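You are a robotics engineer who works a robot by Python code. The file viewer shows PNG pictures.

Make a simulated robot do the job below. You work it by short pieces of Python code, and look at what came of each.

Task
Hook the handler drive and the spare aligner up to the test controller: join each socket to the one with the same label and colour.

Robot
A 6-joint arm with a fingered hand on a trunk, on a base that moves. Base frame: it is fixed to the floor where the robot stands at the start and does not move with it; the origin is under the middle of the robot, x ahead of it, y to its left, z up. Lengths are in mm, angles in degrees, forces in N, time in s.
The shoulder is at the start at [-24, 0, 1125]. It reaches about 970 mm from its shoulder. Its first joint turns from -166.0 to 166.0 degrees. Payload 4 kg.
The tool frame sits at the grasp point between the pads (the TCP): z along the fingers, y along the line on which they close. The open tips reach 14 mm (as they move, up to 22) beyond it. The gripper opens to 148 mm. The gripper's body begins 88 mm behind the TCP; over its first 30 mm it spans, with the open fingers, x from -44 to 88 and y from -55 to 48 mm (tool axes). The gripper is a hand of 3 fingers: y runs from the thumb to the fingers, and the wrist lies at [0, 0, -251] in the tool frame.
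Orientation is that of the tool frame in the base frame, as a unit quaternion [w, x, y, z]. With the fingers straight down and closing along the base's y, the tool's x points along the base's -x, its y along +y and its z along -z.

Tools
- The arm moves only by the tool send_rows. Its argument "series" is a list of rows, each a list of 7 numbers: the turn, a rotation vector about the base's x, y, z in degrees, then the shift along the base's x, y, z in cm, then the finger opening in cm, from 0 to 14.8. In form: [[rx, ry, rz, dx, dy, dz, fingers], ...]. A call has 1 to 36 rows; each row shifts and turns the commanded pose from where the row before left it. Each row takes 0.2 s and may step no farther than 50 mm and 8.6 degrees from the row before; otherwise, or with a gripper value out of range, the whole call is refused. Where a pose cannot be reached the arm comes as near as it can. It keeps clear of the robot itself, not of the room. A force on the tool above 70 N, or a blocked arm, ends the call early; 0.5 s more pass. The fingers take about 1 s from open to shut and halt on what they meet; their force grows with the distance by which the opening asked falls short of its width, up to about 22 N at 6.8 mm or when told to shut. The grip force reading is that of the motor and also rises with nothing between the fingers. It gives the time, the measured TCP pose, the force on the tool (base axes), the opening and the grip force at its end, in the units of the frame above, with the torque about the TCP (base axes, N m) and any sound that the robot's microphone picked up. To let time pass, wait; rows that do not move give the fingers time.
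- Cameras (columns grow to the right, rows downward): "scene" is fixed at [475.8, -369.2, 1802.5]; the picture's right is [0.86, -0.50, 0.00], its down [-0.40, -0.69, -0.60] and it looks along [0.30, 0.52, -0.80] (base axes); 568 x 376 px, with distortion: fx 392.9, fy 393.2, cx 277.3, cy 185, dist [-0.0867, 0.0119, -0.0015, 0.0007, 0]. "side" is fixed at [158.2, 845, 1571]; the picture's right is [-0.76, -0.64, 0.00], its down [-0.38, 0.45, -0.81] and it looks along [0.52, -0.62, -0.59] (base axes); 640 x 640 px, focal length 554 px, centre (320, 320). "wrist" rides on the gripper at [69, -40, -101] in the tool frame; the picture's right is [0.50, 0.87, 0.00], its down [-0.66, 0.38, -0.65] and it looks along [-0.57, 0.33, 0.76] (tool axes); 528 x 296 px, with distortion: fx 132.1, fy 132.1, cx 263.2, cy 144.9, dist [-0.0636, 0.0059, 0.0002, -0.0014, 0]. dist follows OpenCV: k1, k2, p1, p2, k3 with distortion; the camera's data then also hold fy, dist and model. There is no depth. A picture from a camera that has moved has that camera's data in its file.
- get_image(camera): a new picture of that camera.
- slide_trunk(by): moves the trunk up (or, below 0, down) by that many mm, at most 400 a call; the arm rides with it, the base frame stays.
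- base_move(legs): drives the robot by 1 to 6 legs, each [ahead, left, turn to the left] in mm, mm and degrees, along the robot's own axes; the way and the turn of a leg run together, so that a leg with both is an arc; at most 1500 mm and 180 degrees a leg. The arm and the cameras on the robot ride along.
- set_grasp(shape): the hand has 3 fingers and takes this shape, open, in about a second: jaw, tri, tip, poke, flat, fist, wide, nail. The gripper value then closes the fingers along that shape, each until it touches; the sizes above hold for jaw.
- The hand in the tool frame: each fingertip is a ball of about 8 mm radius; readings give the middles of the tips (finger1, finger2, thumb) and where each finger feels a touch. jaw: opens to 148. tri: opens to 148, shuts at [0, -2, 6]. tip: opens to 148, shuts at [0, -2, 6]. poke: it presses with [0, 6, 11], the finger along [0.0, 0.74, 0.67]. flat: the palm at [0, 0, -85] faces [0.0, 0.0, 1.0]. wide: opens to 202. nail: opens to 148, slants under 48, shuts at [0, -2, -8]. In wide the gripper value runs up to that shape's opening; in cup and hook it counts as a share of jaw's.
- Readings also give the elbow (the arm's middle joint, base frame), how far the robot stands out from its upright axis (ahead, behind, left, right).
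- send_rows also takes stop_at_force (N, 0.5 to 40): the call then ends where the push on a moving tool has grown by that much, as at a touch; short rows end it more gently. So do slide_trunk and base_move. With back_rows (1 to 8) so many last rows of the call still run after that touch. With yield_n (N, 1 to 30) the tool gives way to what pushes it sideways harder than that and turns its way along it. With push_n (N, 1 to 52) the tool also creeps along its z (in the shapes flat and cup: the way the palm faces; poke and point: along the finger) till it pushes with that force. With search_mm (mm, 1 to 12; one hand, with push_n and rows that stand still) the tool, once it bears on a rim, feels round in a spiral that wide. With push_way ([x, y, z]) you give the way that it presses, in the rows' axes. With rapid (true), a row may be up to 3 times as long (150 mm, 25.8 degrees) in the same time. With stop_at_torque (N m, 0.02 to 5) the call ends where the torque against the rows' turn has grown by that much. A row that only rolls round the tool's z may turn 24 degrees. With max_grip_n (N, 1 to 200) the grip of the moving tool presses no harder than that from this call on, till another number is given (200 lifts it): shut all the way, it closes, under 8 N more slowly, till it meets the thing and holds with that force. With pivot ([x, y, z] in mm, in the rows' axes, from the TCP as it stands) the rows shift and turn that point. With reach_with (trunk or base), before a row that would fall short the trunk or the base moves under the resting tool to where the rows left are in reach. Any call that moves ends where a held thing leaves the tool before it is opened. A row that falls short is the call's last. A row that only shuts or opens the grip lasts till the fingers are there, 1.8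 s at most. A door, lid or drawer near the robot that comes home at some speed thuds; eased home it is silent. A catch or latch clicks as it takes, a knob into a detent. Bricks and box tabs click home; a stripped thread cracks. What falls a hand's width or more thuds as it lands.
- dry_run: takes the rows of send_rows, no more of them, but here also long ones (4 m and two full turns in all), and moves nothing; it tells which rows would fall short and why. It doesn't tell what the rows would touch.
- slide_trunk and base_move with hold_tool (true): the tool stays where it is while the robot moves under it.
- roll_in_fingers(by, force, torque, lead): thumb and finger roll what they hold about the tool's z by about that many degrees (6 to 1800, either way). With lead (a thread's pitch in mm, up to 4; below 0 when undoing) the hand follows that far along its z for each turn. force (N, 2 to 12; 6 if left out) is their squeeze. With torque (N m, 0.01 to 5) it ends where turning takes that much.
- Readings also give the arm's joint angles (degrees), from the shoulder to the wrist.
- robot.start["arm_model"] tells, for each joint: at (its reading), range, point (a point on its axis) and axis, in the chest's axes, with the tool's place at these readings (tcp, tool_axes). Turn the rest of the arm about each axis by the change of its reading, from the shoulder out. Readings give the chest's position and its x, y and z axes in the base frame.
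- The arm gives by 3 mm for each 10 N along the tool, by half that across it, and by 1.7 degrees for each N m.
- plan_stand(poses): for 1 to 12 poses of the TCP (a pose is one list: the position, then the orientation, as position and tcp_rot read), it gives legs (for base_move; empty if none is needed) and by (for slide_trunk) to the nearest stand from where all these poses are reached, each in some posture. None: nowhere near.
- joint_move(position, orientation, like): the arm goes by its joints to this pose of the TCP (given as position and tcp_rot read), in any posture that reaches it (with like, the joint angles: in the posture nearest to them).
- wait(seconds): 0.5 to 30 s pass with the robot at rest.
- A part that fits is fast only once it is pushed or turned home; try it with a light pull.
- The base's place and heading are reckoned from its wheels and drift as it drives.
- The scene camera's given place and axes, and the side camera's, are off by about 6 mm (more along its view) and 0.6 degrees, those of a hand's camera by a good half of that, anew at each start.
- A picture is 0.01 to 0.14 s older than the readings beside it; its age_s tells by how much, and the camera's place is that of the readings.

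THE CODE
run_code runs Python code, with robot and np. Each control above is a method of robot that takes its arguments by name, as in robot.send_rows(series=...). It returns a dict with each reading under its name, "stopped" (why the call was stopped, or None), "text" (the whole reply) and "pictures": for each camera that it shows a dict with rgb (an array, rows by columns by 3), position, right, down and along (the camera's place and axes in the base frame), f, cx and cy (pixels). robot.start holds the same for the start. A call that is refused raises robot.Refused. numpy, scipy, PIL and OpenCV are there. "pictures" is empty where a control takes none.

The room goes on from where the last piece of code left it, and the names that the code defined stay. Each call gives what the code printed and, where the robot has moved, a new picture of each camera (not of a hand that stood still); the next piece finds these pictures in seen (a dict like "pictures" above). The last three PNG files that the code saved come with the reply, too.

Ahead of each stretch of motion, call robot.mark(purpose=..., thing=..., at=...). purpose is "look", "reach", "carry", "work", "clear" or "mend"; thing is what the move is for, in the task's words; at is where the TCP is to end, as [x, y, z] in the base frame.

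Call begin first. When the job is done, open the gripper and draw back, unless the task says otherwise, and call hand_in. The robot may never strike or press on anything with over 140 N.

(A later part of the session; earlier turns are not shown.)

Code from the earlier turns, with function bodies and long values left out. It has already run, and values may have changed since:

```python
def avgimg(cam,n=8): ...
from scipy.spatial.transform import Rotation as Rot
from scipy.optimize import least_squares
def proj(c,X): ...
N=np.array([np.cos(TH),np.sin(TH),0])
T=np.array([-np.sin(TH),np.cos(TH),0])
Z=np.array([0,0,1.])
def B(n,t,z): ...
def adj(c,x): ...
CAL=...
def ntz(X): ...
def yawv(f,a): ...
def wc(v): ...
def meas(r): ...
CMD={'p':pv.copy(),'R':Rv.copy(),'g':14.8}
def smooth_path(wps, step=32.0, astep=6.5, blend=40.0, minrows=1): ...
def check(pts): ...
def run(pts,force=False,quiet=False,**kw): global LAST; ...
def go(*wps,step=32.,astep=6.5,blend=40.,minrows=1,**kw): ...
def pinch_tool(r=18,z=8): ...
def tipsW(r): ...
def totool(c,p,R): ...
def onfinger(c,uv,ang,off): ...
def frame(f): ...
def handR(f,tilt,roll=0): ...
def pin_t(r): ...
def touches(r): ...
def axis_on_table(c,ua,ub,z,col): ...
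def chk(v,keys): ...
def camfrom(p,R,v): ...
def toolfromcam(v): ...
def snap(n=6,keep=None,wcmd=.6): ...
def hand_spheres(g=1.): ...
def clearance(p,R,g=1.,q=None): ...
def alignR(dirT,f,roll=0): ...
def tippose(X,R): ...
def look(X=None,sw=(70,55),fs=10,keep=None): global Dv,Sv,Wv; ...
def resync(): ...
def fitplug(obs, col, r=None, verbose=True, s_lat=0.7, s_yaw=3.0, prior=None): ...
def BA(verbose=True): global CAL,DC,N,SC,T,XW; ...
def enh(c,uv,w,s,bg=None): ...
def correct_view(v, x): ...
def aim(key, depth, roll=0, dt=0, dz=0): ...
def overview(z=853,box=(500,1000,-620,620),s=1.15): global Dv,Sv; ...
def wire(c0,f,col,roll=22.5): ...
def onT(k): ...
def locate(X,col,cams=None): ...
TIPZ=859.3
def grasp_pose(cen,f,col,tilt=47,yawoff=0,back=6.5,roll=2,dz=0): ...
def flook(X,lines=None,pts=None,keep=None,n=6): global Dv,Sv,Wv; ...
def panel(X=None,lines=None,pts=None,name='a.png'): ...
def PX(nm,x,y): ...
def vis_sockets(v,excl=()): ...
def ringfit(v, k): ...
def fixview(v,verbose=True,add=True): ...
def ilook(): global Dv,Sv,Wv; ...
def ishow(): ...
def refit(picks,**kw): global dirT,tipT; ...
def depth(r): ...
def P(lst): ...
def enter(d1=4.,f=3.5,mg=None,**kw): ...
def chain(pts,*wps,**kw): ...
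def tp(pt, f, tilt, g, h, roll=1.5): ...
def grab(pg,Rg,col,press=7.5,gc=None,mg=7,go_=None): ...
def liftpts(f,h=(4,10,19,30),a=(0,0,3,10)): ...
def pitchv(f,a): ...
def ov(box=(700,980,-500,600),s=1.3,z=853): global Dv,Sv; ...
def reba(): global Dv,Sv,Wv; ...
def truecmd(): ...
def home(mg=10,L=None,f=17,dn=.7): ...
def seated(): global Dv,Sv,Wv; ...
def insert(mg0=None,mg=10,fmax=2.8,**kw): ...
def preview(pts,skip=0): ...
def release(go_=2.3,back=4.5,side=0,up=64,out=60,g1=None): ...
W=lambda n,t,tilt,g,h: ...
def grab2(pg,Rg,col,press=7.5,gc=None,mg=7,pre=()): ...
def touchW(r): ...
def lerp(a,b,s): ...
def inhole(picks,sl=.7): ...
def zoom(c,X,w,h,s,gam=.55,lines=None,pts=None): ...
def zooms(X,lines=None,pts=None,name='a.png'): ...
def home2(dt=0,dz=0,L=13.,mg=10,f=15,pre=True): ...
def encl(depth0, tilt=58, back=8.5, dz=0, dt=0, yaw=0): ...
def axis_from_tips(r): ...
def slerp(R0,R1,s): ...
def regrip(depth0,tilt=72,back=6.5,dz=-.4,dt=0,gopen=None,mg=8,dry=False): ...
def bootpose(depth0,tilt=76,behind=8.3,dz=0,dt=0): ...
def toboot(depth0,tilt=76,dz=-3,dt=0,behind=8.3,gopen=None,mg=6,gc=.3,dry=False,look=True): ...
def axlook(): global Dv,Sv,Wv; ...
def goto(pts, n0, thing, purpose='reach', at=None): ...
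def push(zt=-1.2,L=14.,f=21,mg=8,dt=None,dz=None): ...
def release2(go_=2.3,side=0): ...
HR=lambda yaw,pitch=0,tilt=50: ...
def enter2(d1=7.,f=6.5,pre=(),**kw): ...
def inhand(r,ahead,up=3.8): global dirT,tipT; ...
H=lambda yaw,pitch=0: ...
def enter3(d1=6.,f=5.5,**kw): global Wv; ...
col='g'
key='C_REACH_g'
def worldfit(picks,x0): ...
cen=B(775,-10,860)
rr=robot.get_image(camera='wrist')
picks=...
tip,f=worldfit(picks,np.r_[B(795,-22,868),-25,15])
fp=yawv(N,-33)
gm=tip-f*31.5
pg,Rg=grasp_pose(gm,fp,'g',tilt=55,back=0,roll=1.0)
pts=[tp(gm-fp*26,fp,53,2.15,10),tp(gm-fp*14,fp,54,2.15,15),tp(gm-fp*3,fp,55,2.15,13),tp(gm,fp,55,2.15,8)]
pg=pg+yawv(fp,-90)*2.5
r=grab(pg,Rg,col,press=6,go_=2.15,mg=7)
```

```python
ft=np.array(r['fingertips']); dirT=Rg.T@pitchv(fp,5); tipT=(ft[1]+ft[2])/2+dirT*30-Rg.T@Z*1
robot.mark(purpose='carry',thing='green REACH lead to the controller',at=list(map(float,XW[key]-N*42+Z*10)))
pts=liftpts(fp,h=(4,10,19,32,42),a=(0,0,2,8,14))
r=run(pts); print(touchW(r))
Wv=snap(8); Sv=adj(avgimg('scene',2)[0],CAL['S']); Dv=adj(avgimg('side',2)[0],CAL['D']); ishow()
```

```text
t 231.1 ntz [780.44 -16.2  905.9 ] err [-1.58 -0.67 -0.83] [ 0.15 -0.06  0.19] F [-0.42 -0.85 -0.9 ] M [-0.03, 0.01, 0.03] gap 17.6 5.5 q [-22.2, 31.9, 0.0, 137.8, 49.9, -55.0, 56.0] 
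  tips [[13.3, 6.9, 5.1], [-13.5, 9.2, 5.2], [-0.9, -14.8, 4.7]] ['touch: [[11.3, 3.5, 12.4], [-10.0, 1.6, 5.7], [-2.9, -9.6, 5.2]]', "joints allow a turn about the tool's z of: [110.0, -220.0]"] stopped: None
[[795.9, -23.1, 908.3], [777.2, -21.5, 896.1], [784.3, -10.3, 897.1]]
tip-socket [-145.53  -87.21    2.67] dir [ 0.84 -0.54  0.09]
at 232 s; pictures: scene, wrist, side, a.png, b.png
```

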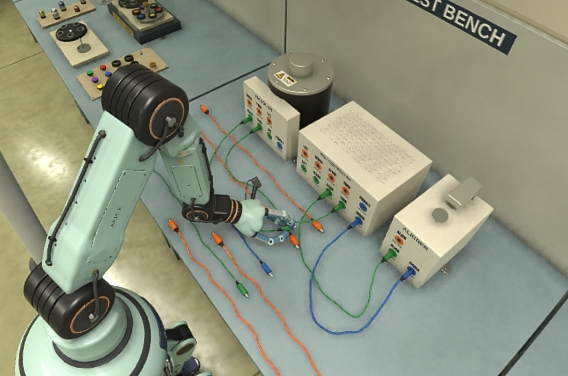

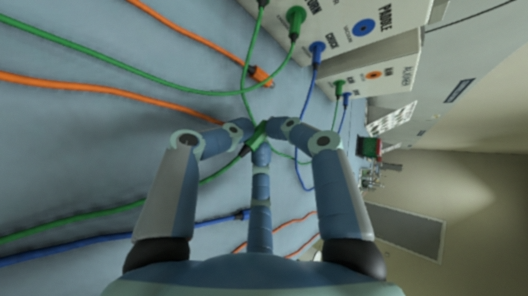

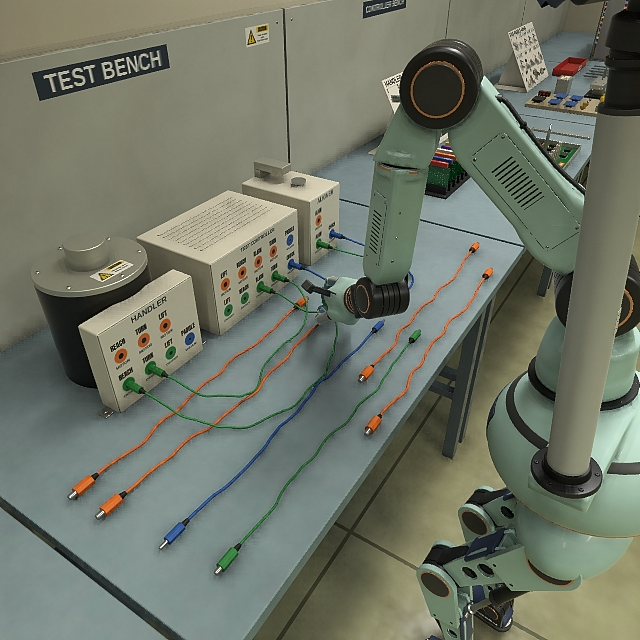

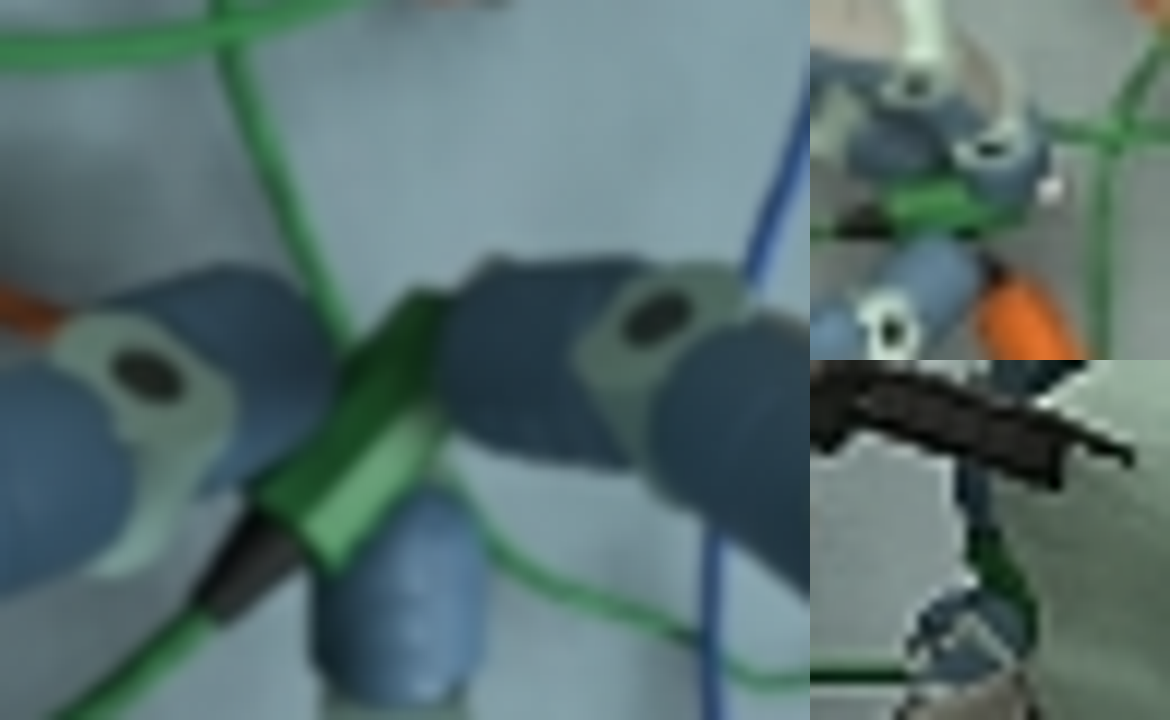

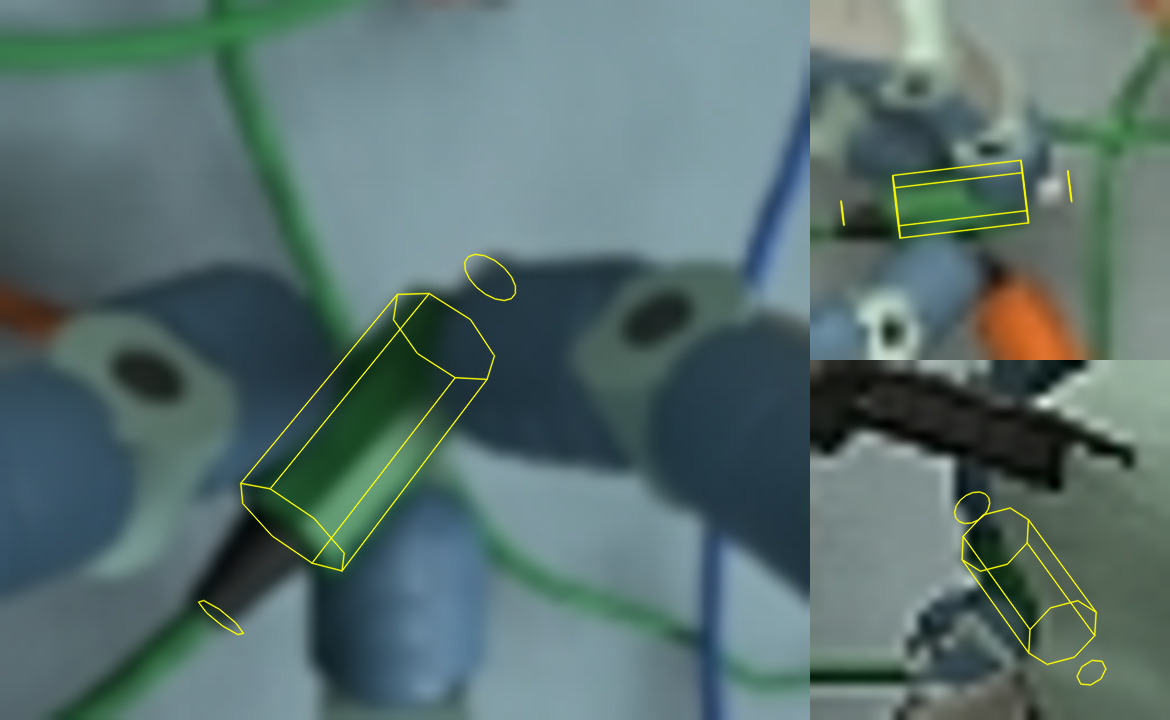

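```python
picks=P([('W',50.5,207,610,.3),('W',38.5,283,528,.4),('W',10,440,325,.7),('W',0,503,280,.6),('S',50.5,838,228,.6),('S',38.5,888,216,.6),('S',0,1062,188,.6)])
refit(picks)
PITCH=5
def aim(key,depth,roll=0,dt=0,dz=0):
    Rt=alignR(dirT,pitchv(N,PITCH),roll); pt=XW[key]+N*depth+T*dt+Z*dz-Rt@tipT
    return pt-(Wv['p']-Wv['pc']),Wv['Rcmd']@Wv['R'].T@Rt
Rt=alignR(dirT,pitchv(N,PITCH)); pt=tippose(XW[key]-N*12,Rt); g=CMD['g']
print(clearance(tippose(XW[key]+N*3,Rt),Rt,1.4))
pts=smooth_path([(B(830,25,920),alignR(dirT,pitchv(yawv(N,-18),8)),g),(pt-N*28+Z*3,alignR(dirT,pitchv(yawv(N,-3),PITCH)),g),(pt,Rt,g)],step=30,astep=6)
preview(pts)
r=goto(pts,0,'green REACH lead to the controller','carry'); ilook()
```

```text
tip [11.04  6.92 27.61] tilt 43.8 yaw -1.0 pinch behind tip 30.6 lat 0.2 up 2.0 res [-0.1  0.7 -0.3 -0.7  1.   2.  -0.7 -0.6  1.  -0.5  1.4 -0.2  1.  -0.8  0.3  0.3 -0.1] 
 world tip [806.7  -32.29 901.36] dir [ 0.83 -0.52  0.2 ]
tip-socket [-145.63  -87.2     4.2 ]
((1.1, 'C', 5), (36.8, 9))
rows 8 ok True dq 7 qmin [-22.  29. 118.  14. -53.  48.] qmax [-14.  34. 137.  49. -29.  54.] box (17.4, 'C', 5) end ((17.4, 'C', 5), (37.5, 9)) table (37.5, 9)
t 233.8 ntz [910.16  56.78 905.8 ] err [-0.83  0.92  0.28] [-0.27 -0.21  0.24] F [ 0.79 -0.11 -0.1 ] M [0.0, 0.02, -0.02] gap 17.7 4.8 q [-14.1, 33.7, 0.0, 119.0, 14.3, -29.7, 50.9] 
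  tips [[13.3, 6.9, 5.1], [-13.5, 9.2, 5.2], [-0.9, -14.8, 4.7]] ['touch: [[9.9, 6.1, 12.9], [-8.8, 3.4, 5.4], [-2.8, -10.3, 5.1]]', "joints allow a turn about the tool's z of: [120.0, -220.0]"] stopped: None
C_LIFT_o [0.44 1.32] 13.4 28; C_REACH_o [1.01 1.33] 13.4 48; C_ALIGN_o [1.45 1.06] 13.7 32; C_TURN_o [ 2.04 -0.91] 15.5 21; C_LIFT_g [0.49 1.46] 13.2 48; C_REACH_g [0.6  1.62] 13.6 29; 
 true-cmd [-0.83 -0.49 -0.76] rot [-0.05  0.07  0.06] rms 1.76
tip-socket [-12.82  -0.47  -0.71] dir [1.   0.   0.09]
at 234 s; pictures: scene, wrist, side, a.png, b.png
```

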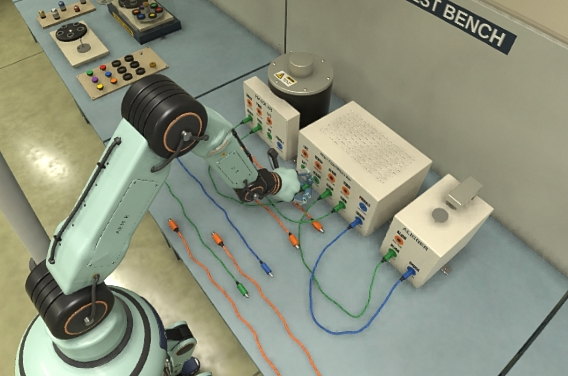

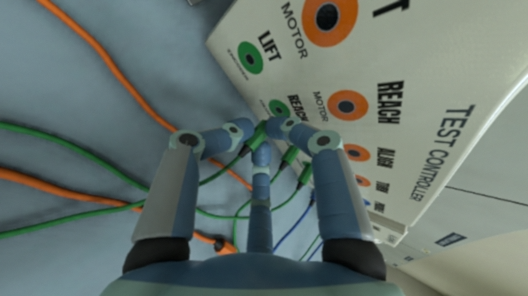

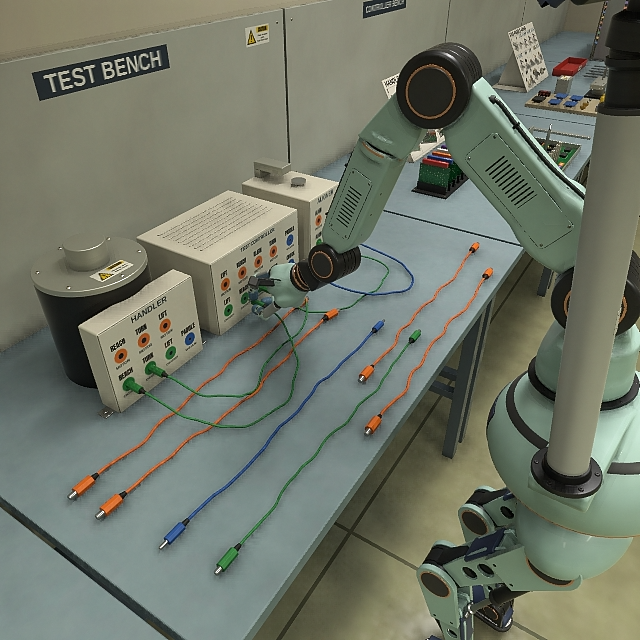

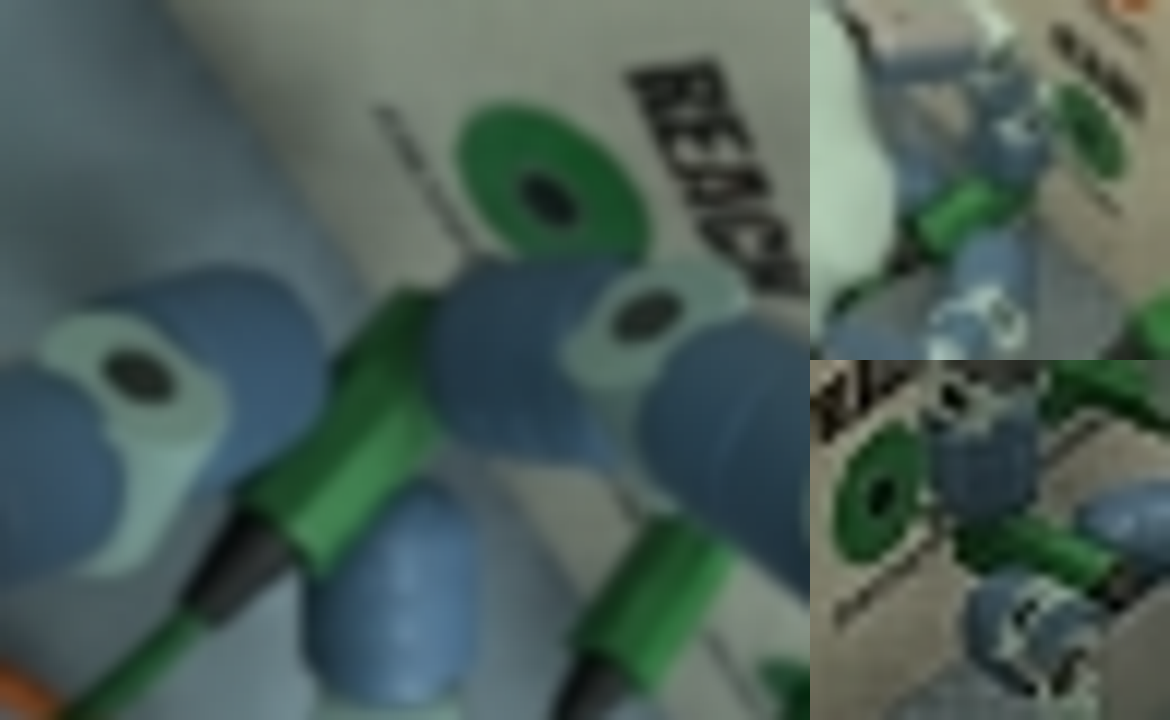

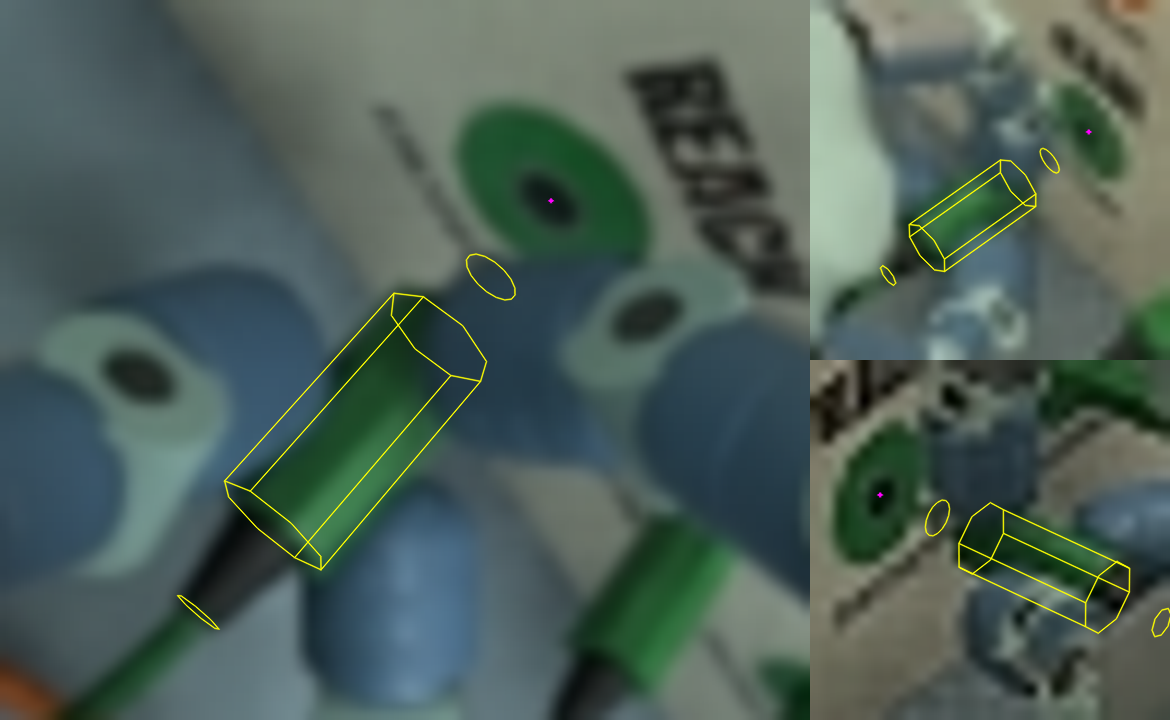

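```python
picks=P([('W',50.5,197,610,.3),('W',38.5,272,528,.4),('W',10,436,332,.8),('W',0,492,278,.7),('S',38.5,925,242,.6),('D',38.5,1105,585,.7),('D',10,980,540,.7),('D',0,942,526,.7)])
refit(picks)
r=enter3(d1=5.5,f=6)
```

```text
tip [10.69  6.97 27.76] tilt 45.1 yaw -0.1 pinch behind tip 30.5 lat 0.5 up 1.6 res [ 0.2  0.5  0.3 -0.9  0.1  0.9 -0.5  0.1  0.   0.5  0.1  1.3  0.2 -0.2 -0.5 -0.9  0.6  0.2 -0. ] 
 world tip [939.44  54.22 896.14] dir [ 1.   -0.01  0.07]
tip-socket [-12.89  -0.69  -1.02]

 true-cmd [-0.22  0.1  -0.42] rot [ 0.04 -0.07  0.12] rms 0.83
before hole [-4.23  0.04 -0.43]
entered? [5.16 1.06 1.22] F [-2.23 -0.11 -0.7 ] grip 7.3 17.0 [[9.9, 5.4, 3.9], [-12.4, 7.5, 5.4], [0.2, -14.3, 5.1]] []

 true-cmd [-0.42  0.14 -0.5 ] rot [ 0.03 -0.03  0.06] rms 0.51
hand says [ 5.1   0.26 -0.43]
at 236 s; pictures: scene, wrist, side, a.png
```

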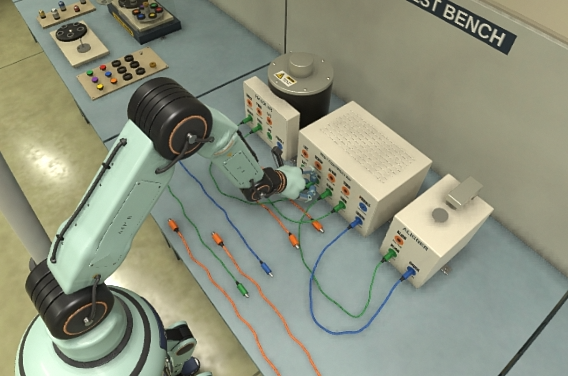

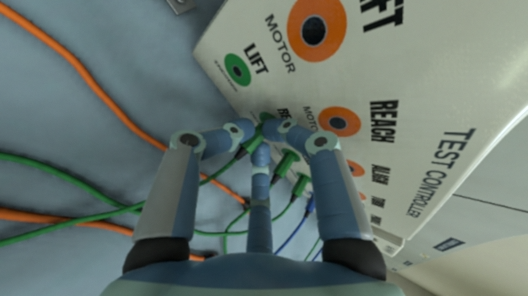

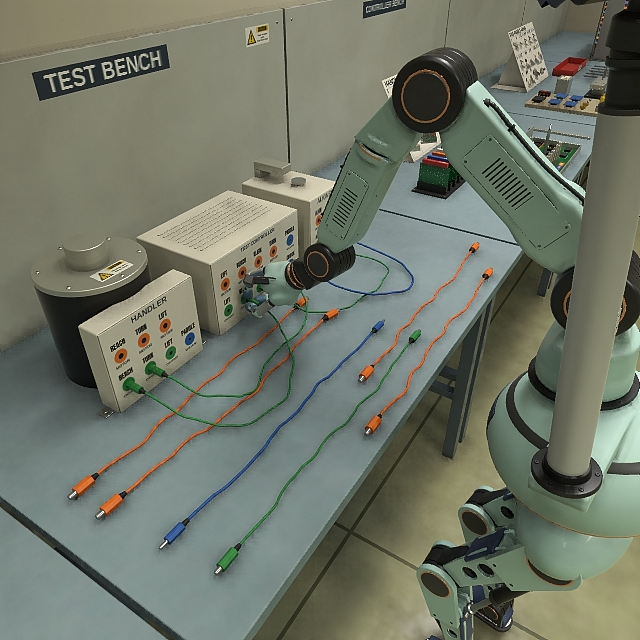

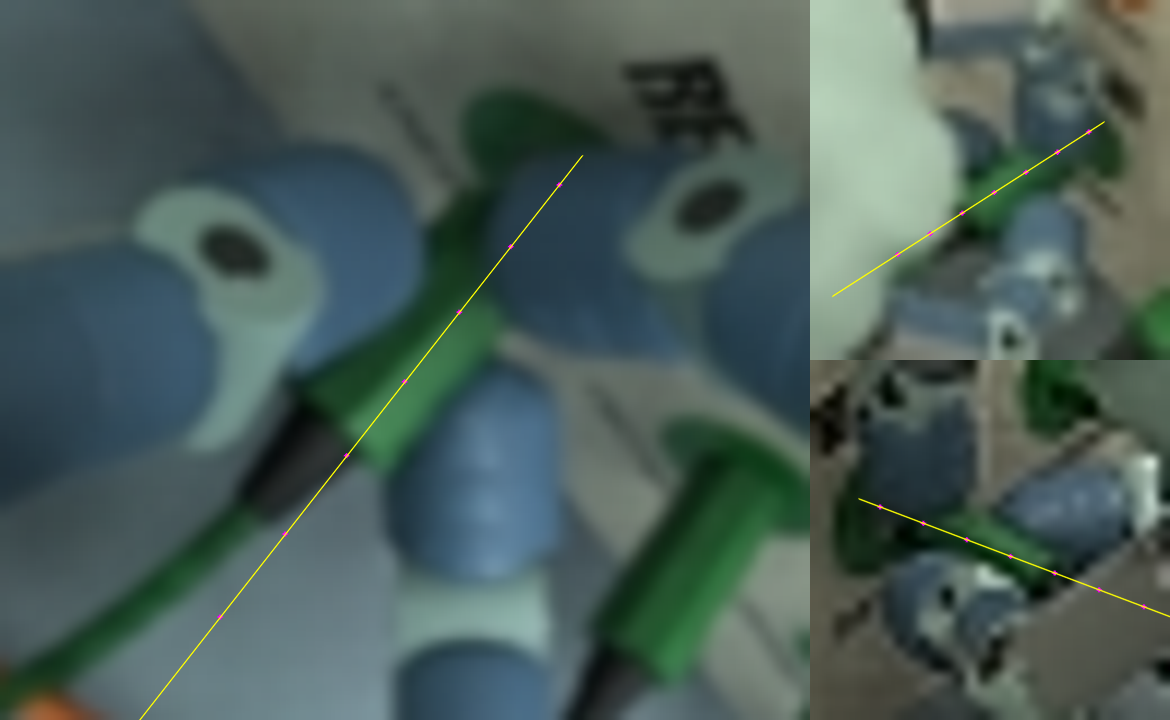

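```python
print(touchW(r), ntz(Wv['p']+np.array(r['fingertips'])@Wv['R'].T-XW[key]).round(1).tolist())
def deep(lst,tts=(-1.5,0,1.5)):
    cams={'W':wc(Wv),'S':Sv,'D':Dv}; picks=P(lst)
    for tt in tts:
        def res(x):
            tip=XW[key]+N*x[0]; f=N-T*tt/50-Z*x[1]/50; f/=np.linalg.norm(f)
            return np.concatenate([(proj(cams[a],tip-f*s)[0]-uv)/sg for a,s,uv,sg in picks])
        s=least_squares(res,[3,0]); print('rear t',tt,'depth %.1f rear z %.1f'%(s.x[0],s.x[1]),s.fun.round(1))
deep([('W',50.5,255,510,.3),('W',38.5,333,425,.4)])
```

```text
[[942.3, 57.9, 905.6], [927.1, 49.6, 897.4], [927.0, 62.3, 897.5]] [[-14.2, 1.1, 13.7], [-24.7, -11.8, -1.3], [-25.0, 13.4, -1.1]]
rear t -1.5 depth 1.2 rear z -9.5 [ 0.  -0.1  0.   0.2]
rear t 0 depth 1.1 rear z -7.1 [-0.2  0.   0.2 -0.1]
rear t 1.5 depth 0.8 rear z -4.6 [-0.3  0.2  0.4 -0.3]
at 236 s; pictures: none, as the robot has not moved
```

```python
r=home2(dt=-.6,dz=2.2,L=4.2,mg=10,f=6); print(touchW(r)); axlook(); axis_from_tips(r)
```

```text
t 237.5 ntz [932.45  55.24 908.4 ] err [-0.11  0.22  1.03] [-0.04 -0.19  0.11] F [-2.98  1.1  -1.1 ] M [0.0, 0.04, -0.02] gap 17.0 10.0 q [-13.2, 35.3, 0.0, 115.4, 11.2, -28.9, 52.4] 
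  tips [[8.3, 4.6, 3.4], [-11.1, 7.2, 5.2], [0.2, -14.3, 5.1]] ['touch: [[3.7, 3.0, 10.0], [-8.9, 3.2, 4.1], [-3.2, -9.4, 4.9]]', "joints allow a turn about the tool's z of: [120.0, -220.0]"] stopped: None
depth [ 9.62 -0.34  3.32] tips [[-11.2, 0.5, 16.4], [-19.7, -11.5, 3.3], [-20.4, 12.8, 2.6]]
[[943.1, 54.5, 905.6], [931.7, 48.0, 901.1], [931.4, 61.8, 899.5]]

 true-cmd [-0.93 -0.28 -0.61] rot [ 0.04 -0.05  0.07] rms 0.54
tips [[-12.0, 0.0, 14.7], [-20.5, -11.9, 1.6], [-21.3, 12.3, 1.0]] circumcentre t,z [0.2 2.5] radius 12.2
at 238 s; pictures: scene, wrist, side, a.png
```

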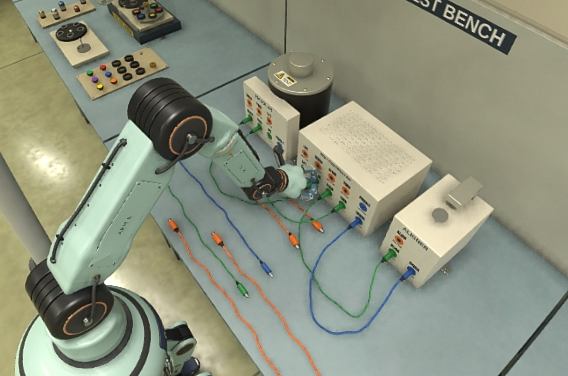

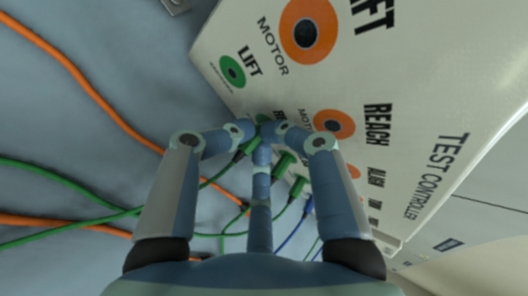

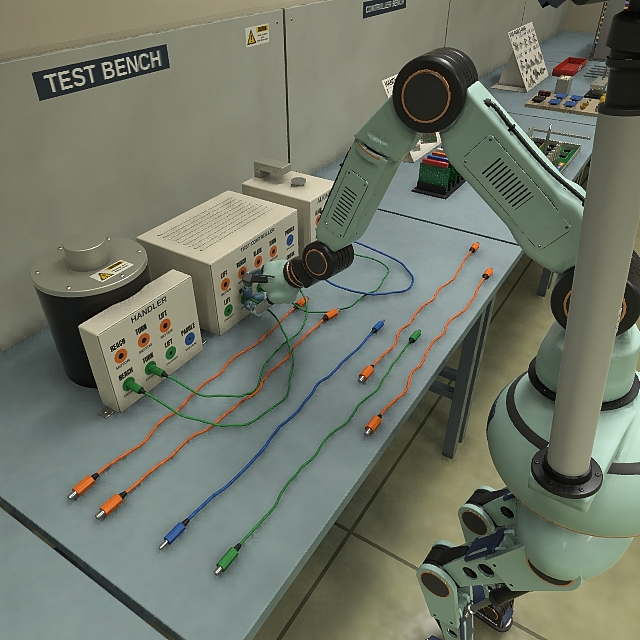

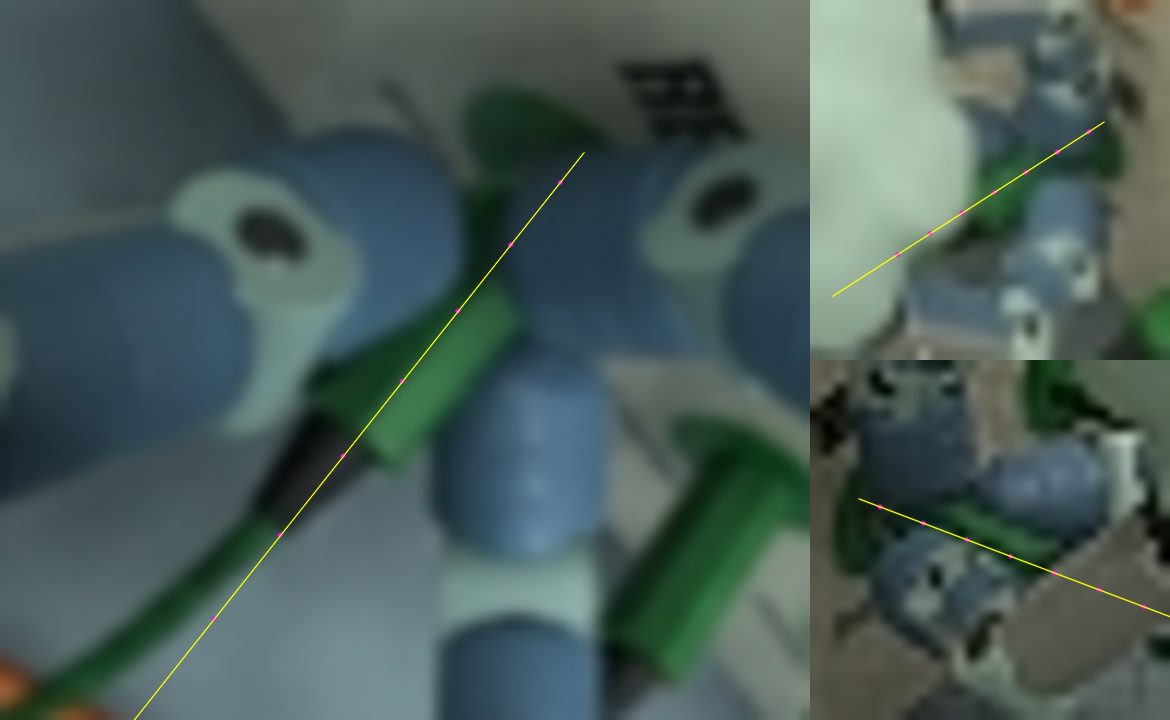

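```python
ft=np.array(r['fingertips']); m=(ft[1]+ft[2])/2; p0,R0=CMD['p'].copy(),CMD['R'].copy(); c0=p0+R0@m
pts=[]
for a,d,z in ((0,0,0),(3,.6,0),(6,1.8,0),(9,3.2,-.2),(11,4.6,-.3),(11,5.6,-.3)):
    R=Rot.from_rotvec(-T*np.radians(a)).as_matrix()@R0; pts.append((c0+N*d+Z*z-R@m,R,.6))
print(ntz(pts[-1][1][:,2]))
r=run(pts,stop_at_force=6,max_grip_n=17)
if r['stopped']:
    p,R=meas(r); CMD['p']=CMD['p']+N*((p-CMD['p'])@N)
print(touchW(r)); axlook(); axis_from_tips(r)
```

```text
[ 0.88 -0.   -0.48]
t 238.9 ntz [933.18  55.45 906.7 ] err [-3.39  0.42 -0.26] [-0.26  0.33  0.27] F [-5.91 -1.23 -2.2 ] M [-0.01, 0.05, 0.02] gap 17.0 17.2 q [-13.4, 39.3, 0.0, 118.8, 8.4, -46.5, 55.3] 
  tips [[4.7, 3.2, 2.0], [-11.1, 7.1, 3.9], [-0.3, -14.5, 3.8]] ['touch: [[2.6, 0.3, 10.3], [-9.6, 3.5, 4.0], [-1.4, -9.7, 3.9]]', "joints allow a turn about the tool's z of: [110.0, -220.0]"] stopped: None
[[943.3, 56.5, 903.8], [933.5, 47.6, 899.0], [933.6, 63.1, 899.5]]

 true-cmd [-3.49 -0.03 -1.45] rot [-0.02 -0.05 -0.03] rms 0.36
tips [[-14.7, -0.3, 12.3], [-18.8, -11.6, 1.2], [-19.6, 12.5, -0.1]] circumcentre t,z [0.4 0.3] radius 12.1
at 239 s; pictures: scene, wrist, side, a.png
```

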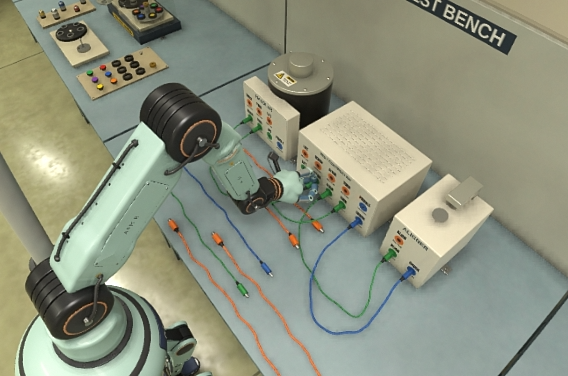

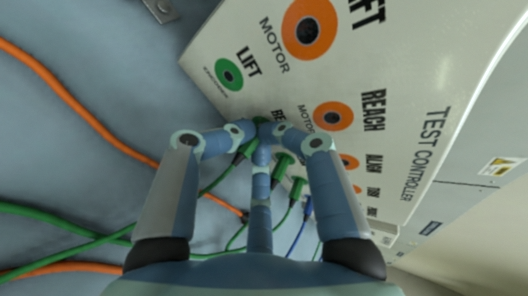

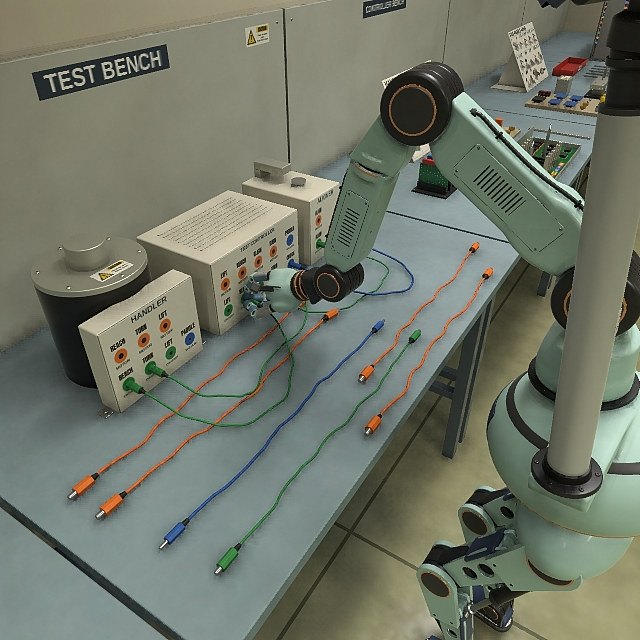

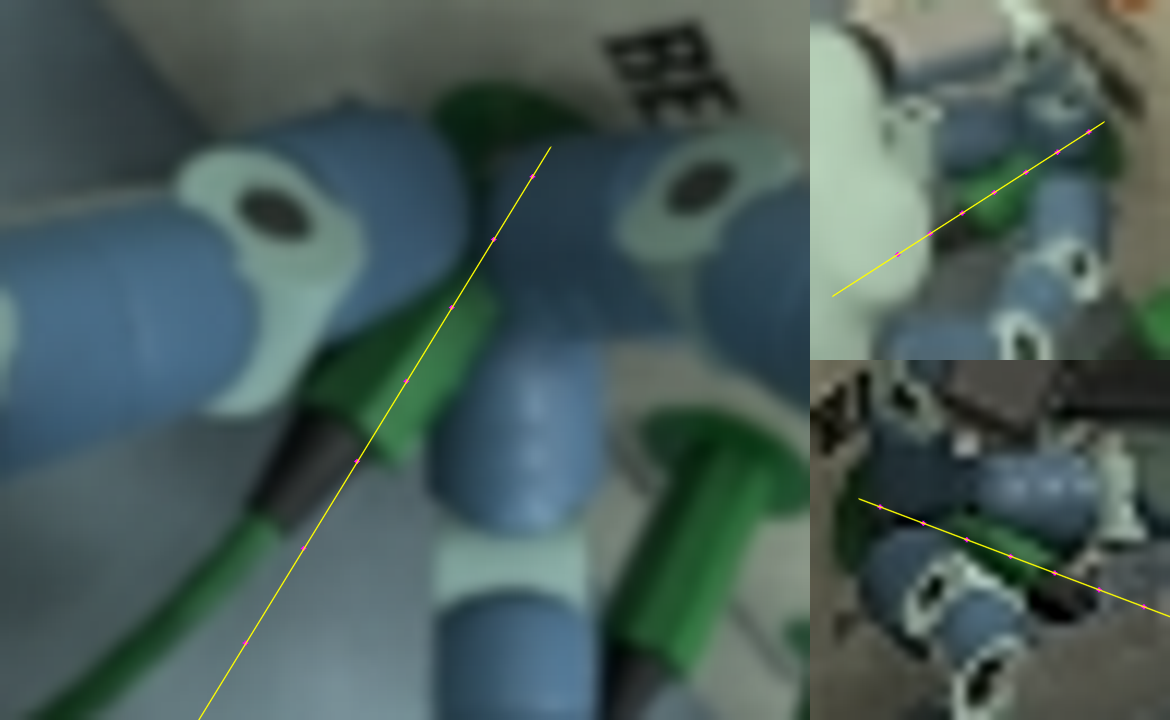

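```python
deep([('W',50.5,268,520,.3),('W',38.5,338,428,.4),('D',38.5,1045,585,.7),('S',38.5,965,215,.7)],tts=(-1.5,0,1.5,3))
zooms(XW[key]-N*8)
```

```text
rear t -1.5 depth 2.5 rear z -9.5 [-0.1  0.5  0.4 -0.4 -0.6  1.2  1.6  1.1]
rear t 0 depth 2.1 rear z -7.3 [-0.3  0.6  0.5 -0.6 -0.8  0.8  1.   0.4]
rear t 1.5 depth 1.5 rear z -5.1 [-0.4  0.7  0.6 -0.7 -0.9  0.4  0.4 -0.3]
rear t 3 depth 0.8 rear z -2.9 [-0.6  0.7  0.7 -0.8 -1.  -0.  -0.2 -1. ]
at 239 s; pictures: a.png
```

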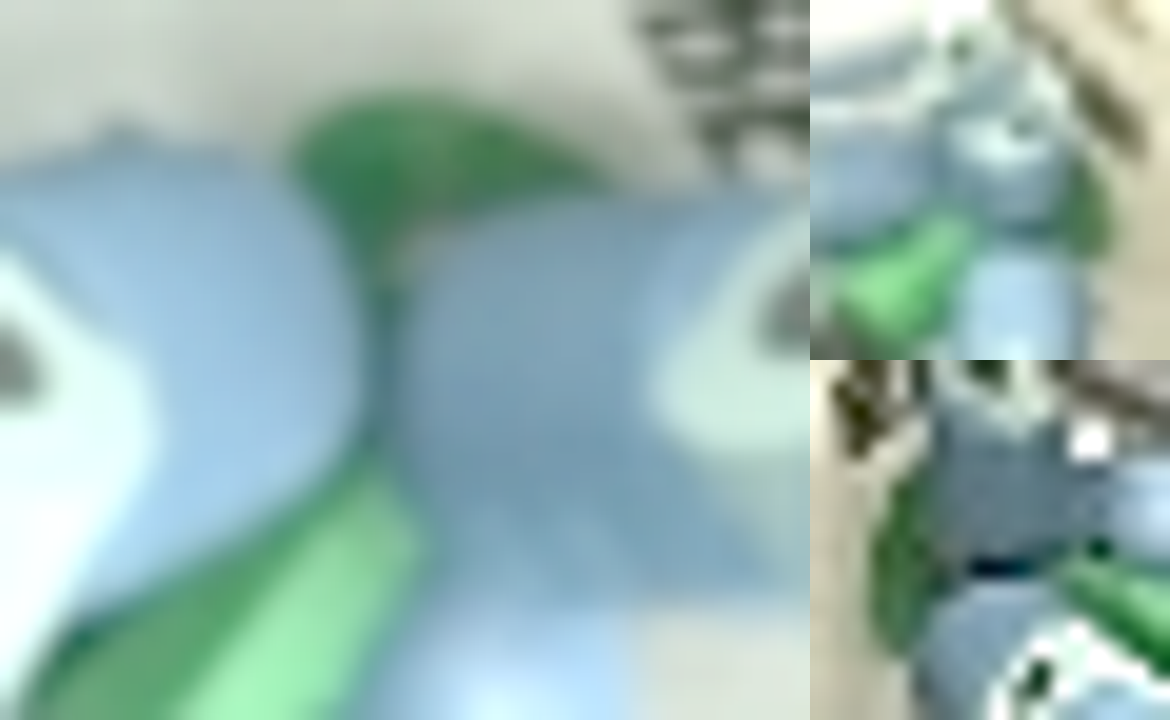

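```python
p0,R0=CMD['p'].copy(),CMD['R'].copy(); c0=XW[key]+N*1.5+(p0-Wv['p']); pts=[]
for s,d in ((.35,-.5),(.7,-.5),(1,0),(1,1.3),(1,2.6),(1,3.6)):
    Q=Rot.from_rotvec((T*np.radians(5)+Z*np.radians(1.5))*s).as_matrix(); pts.append((c0+Q@(p0-c0)+N*d+(-Z*1.0-T*.4)*s,Q@R0,.6))
r=run(pts,stop_at_force=6)
if r['stopped']:
    p,R=meas(r); CMD['p']=CMD['p']+N*((p-CMD['p'])@N)
print(touchW(r)); axlook(); axis_from_tips(r)
```

```text
t 240.6 ntz [935.35  54.35 908.8 ] err [-5.63  0.26  1.06] [-0.08 -0.05  0.21] F [-3.95  0.62 -1.  ] M [0.04, 0.03, -0.02] gap 16.5 17.0 q [-12.5, 37.3, 0.0, 117.4, 6.2, -38.3, 55.7] 
  tips [[7.1, 1.8, 2.2], [-11.7, 5.8, 3.8], [-0.3, -14.5, 3.8]] ['touch: [[3.3, 0.6, 10.5], [-9.1, 2.1, 4.2], [-2.0, -9.9, 5.3]]', "joints allow a turn about the tool's z of: [110.0, -220.0]", "stopped in row 6: the force on the tool changed by as much as was asked; the commanded pose now lies on the row's line, as far along as the tool got"] stopped: stopped in row 6: the force on the tool changed by as much as was asked; the commanded pose now lies on the row's line, as far along as the tool got
[[945.8, 55.8, 905.6], [935.2, 48.0, 900.8], [935.8, 61.9, 900.3]]

 true-cmd [-0.95 -0.32 -0.73] rot [ 0.   -0.04  0.03] rms 0.29
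tips [[-12.2, 1.0, 14.5], [-18.5, -12.0, 1.7], [-19.3, 11.3, 1.5]] circumcentre t,z [-0.4  2.9] radius 11.7
at 241 s; pictures: scene, wrist, side, a.png
```

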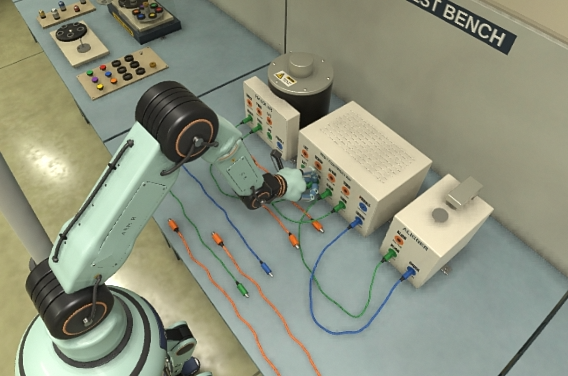

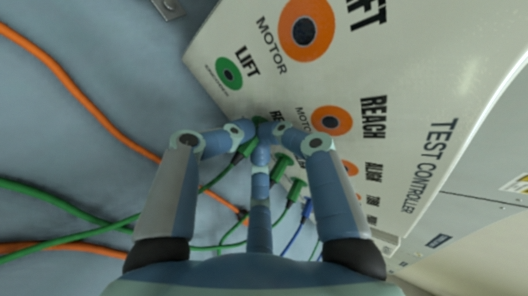

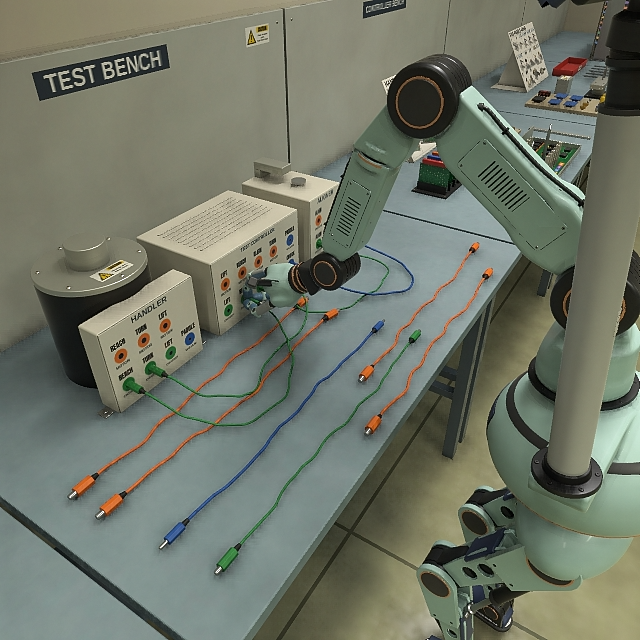

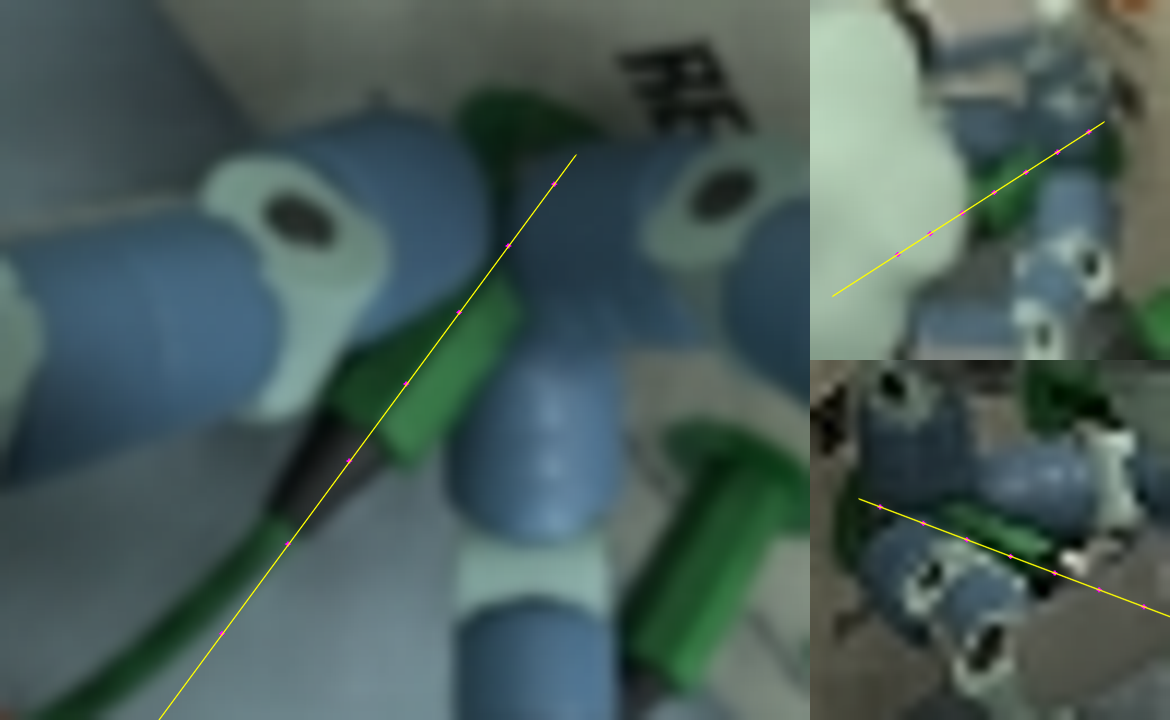

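```python
p0=CMD['p'].copy(); R0=CMD['R']; g=CMD['g']
r=run([(p0+N*d+Z*.5*d/7.5,R0,g) for d in (1.9,3.8,5.6,7.5)]); print(touchW(r)); axlook(); axis_from_tips(r)
```

```text
t 241.9 ntz [937.52  55.48 909.4 ] err [-5.33  1.38  1.16] [-0.21  0.35  0.21] F [-13.93  -0.07   1.1 ] M [0.0, 0.14, 0.04] gap 17.6 16.5 q [-12.4, 37.3, 0.0, 116.4, 6.2, -37.1, 55.6] 
  tips [[5.2, 1.8, 0.9], [-11.9, 5.4, 4.0], [-0.3, -14.5, 3.8]] ['touch: [[2.3, -1.2, 8.1], [-10.6, 0.2, 3.9], [-1.3, -11.1, 3.3]]', "joints allow a turn about the tool's z of: [110.0, -220.0]"] stopped: None
[[944.9, 57.9, 906.0], [935.8, 49.9, 899.7], [936.2, 64.4, 902.0]]

 true-cmd [-5.4  -0.59 -0.49] rot [ 0.   -0.09 -0.  ] rms 0.56
tips [[-11.1, -0.3, 14.6], [-15.5, -12.0, 2.0], [-16.3, 11.0, 2.2]] circumcentre t,z [-0.5  3. ] radius 11.5
at 242 s; pictures: scene, wrist, side, a.png
```

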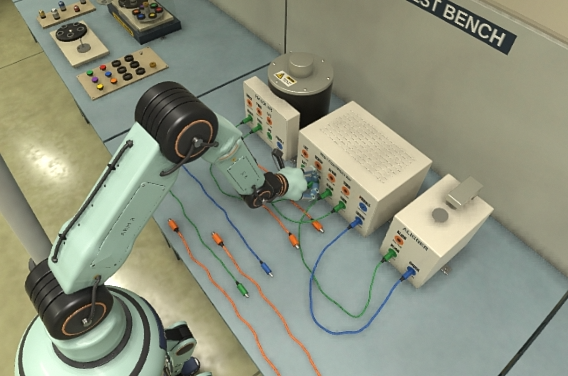

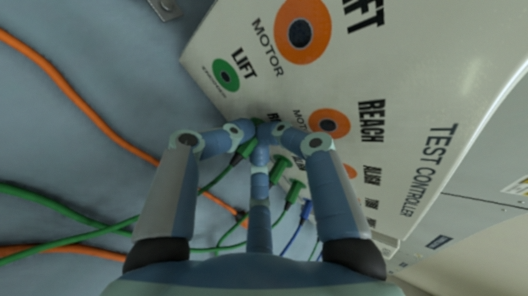

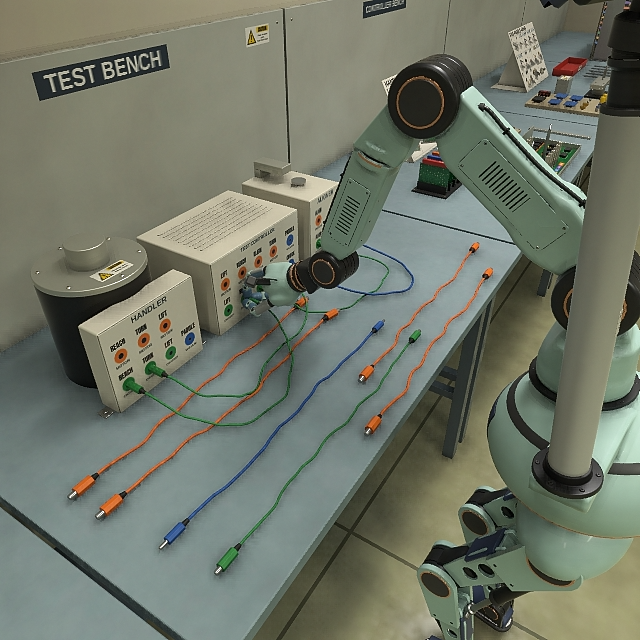

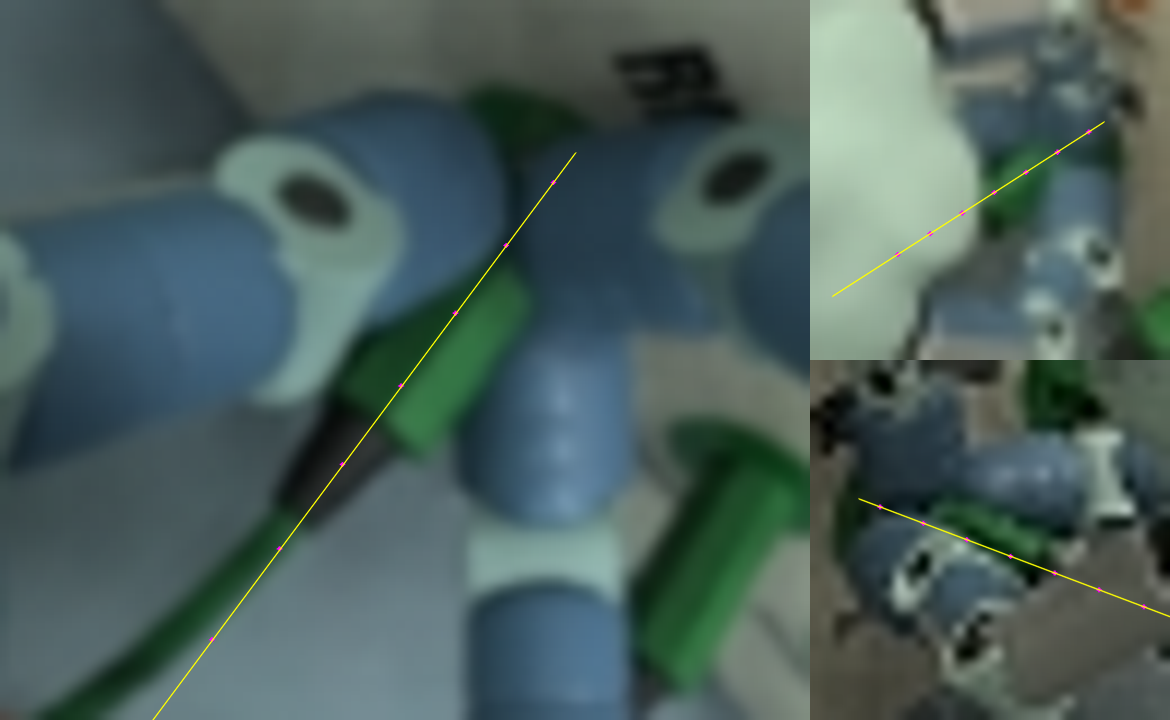

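```python
r=toboot(3.5,dz=-2.5,mg=5.5)
```

```text
shift [-31.8    1.41 -10.92]
True 13.466910147556263 [-14.  49. 124.   7. -76.  58.] ((25.8, 'C', 5), (21.5, 11))
t 244.4 ntz [905.11  53.72 899.1 ] err [-0.54 -1.19  2.28] [0.06 0.06 0.25] F [-2.02 -0.03  1.8 ] M [0.01, -0.03, 0.0] gap 14.3 5.7 q [-13.6, 48.3, 0.0, 124.2, 6.5, -76.1, 58.2] 
  tips [[7.9, 3.9, 4.0], [-9.4, 5.0, 4.7], [-0.3, -12.3, 3.8]] ['mean force: [-2.03, -0.54, 2.65]', 'touch: [[6.0, 2.1, 10.5], [-5.1, 0.9, 4.4], [-2.4, -5.0, 4.0]]', "joints allow a turn about the tool's z of: [110.0, -230.0]"] stopped: None
[[916.8, 54.9, 902.6], [908.4, 50.4, 894.2], [907.9, 56.9, 893.7]]

 true-cmd [-0.88 -1.57  0.62] rot [-0.01 -0.01  0.05] rms 0.91
tips [[-41.6, -1.0, 7.9], [-44.3, -10.6, -6.3], [-45.4, 8.9, -6.8]] circumcentre t,z [-0.7 -2.7] radius 10.5
at 244 s; pictures: scene, wrist, side, a.png
```

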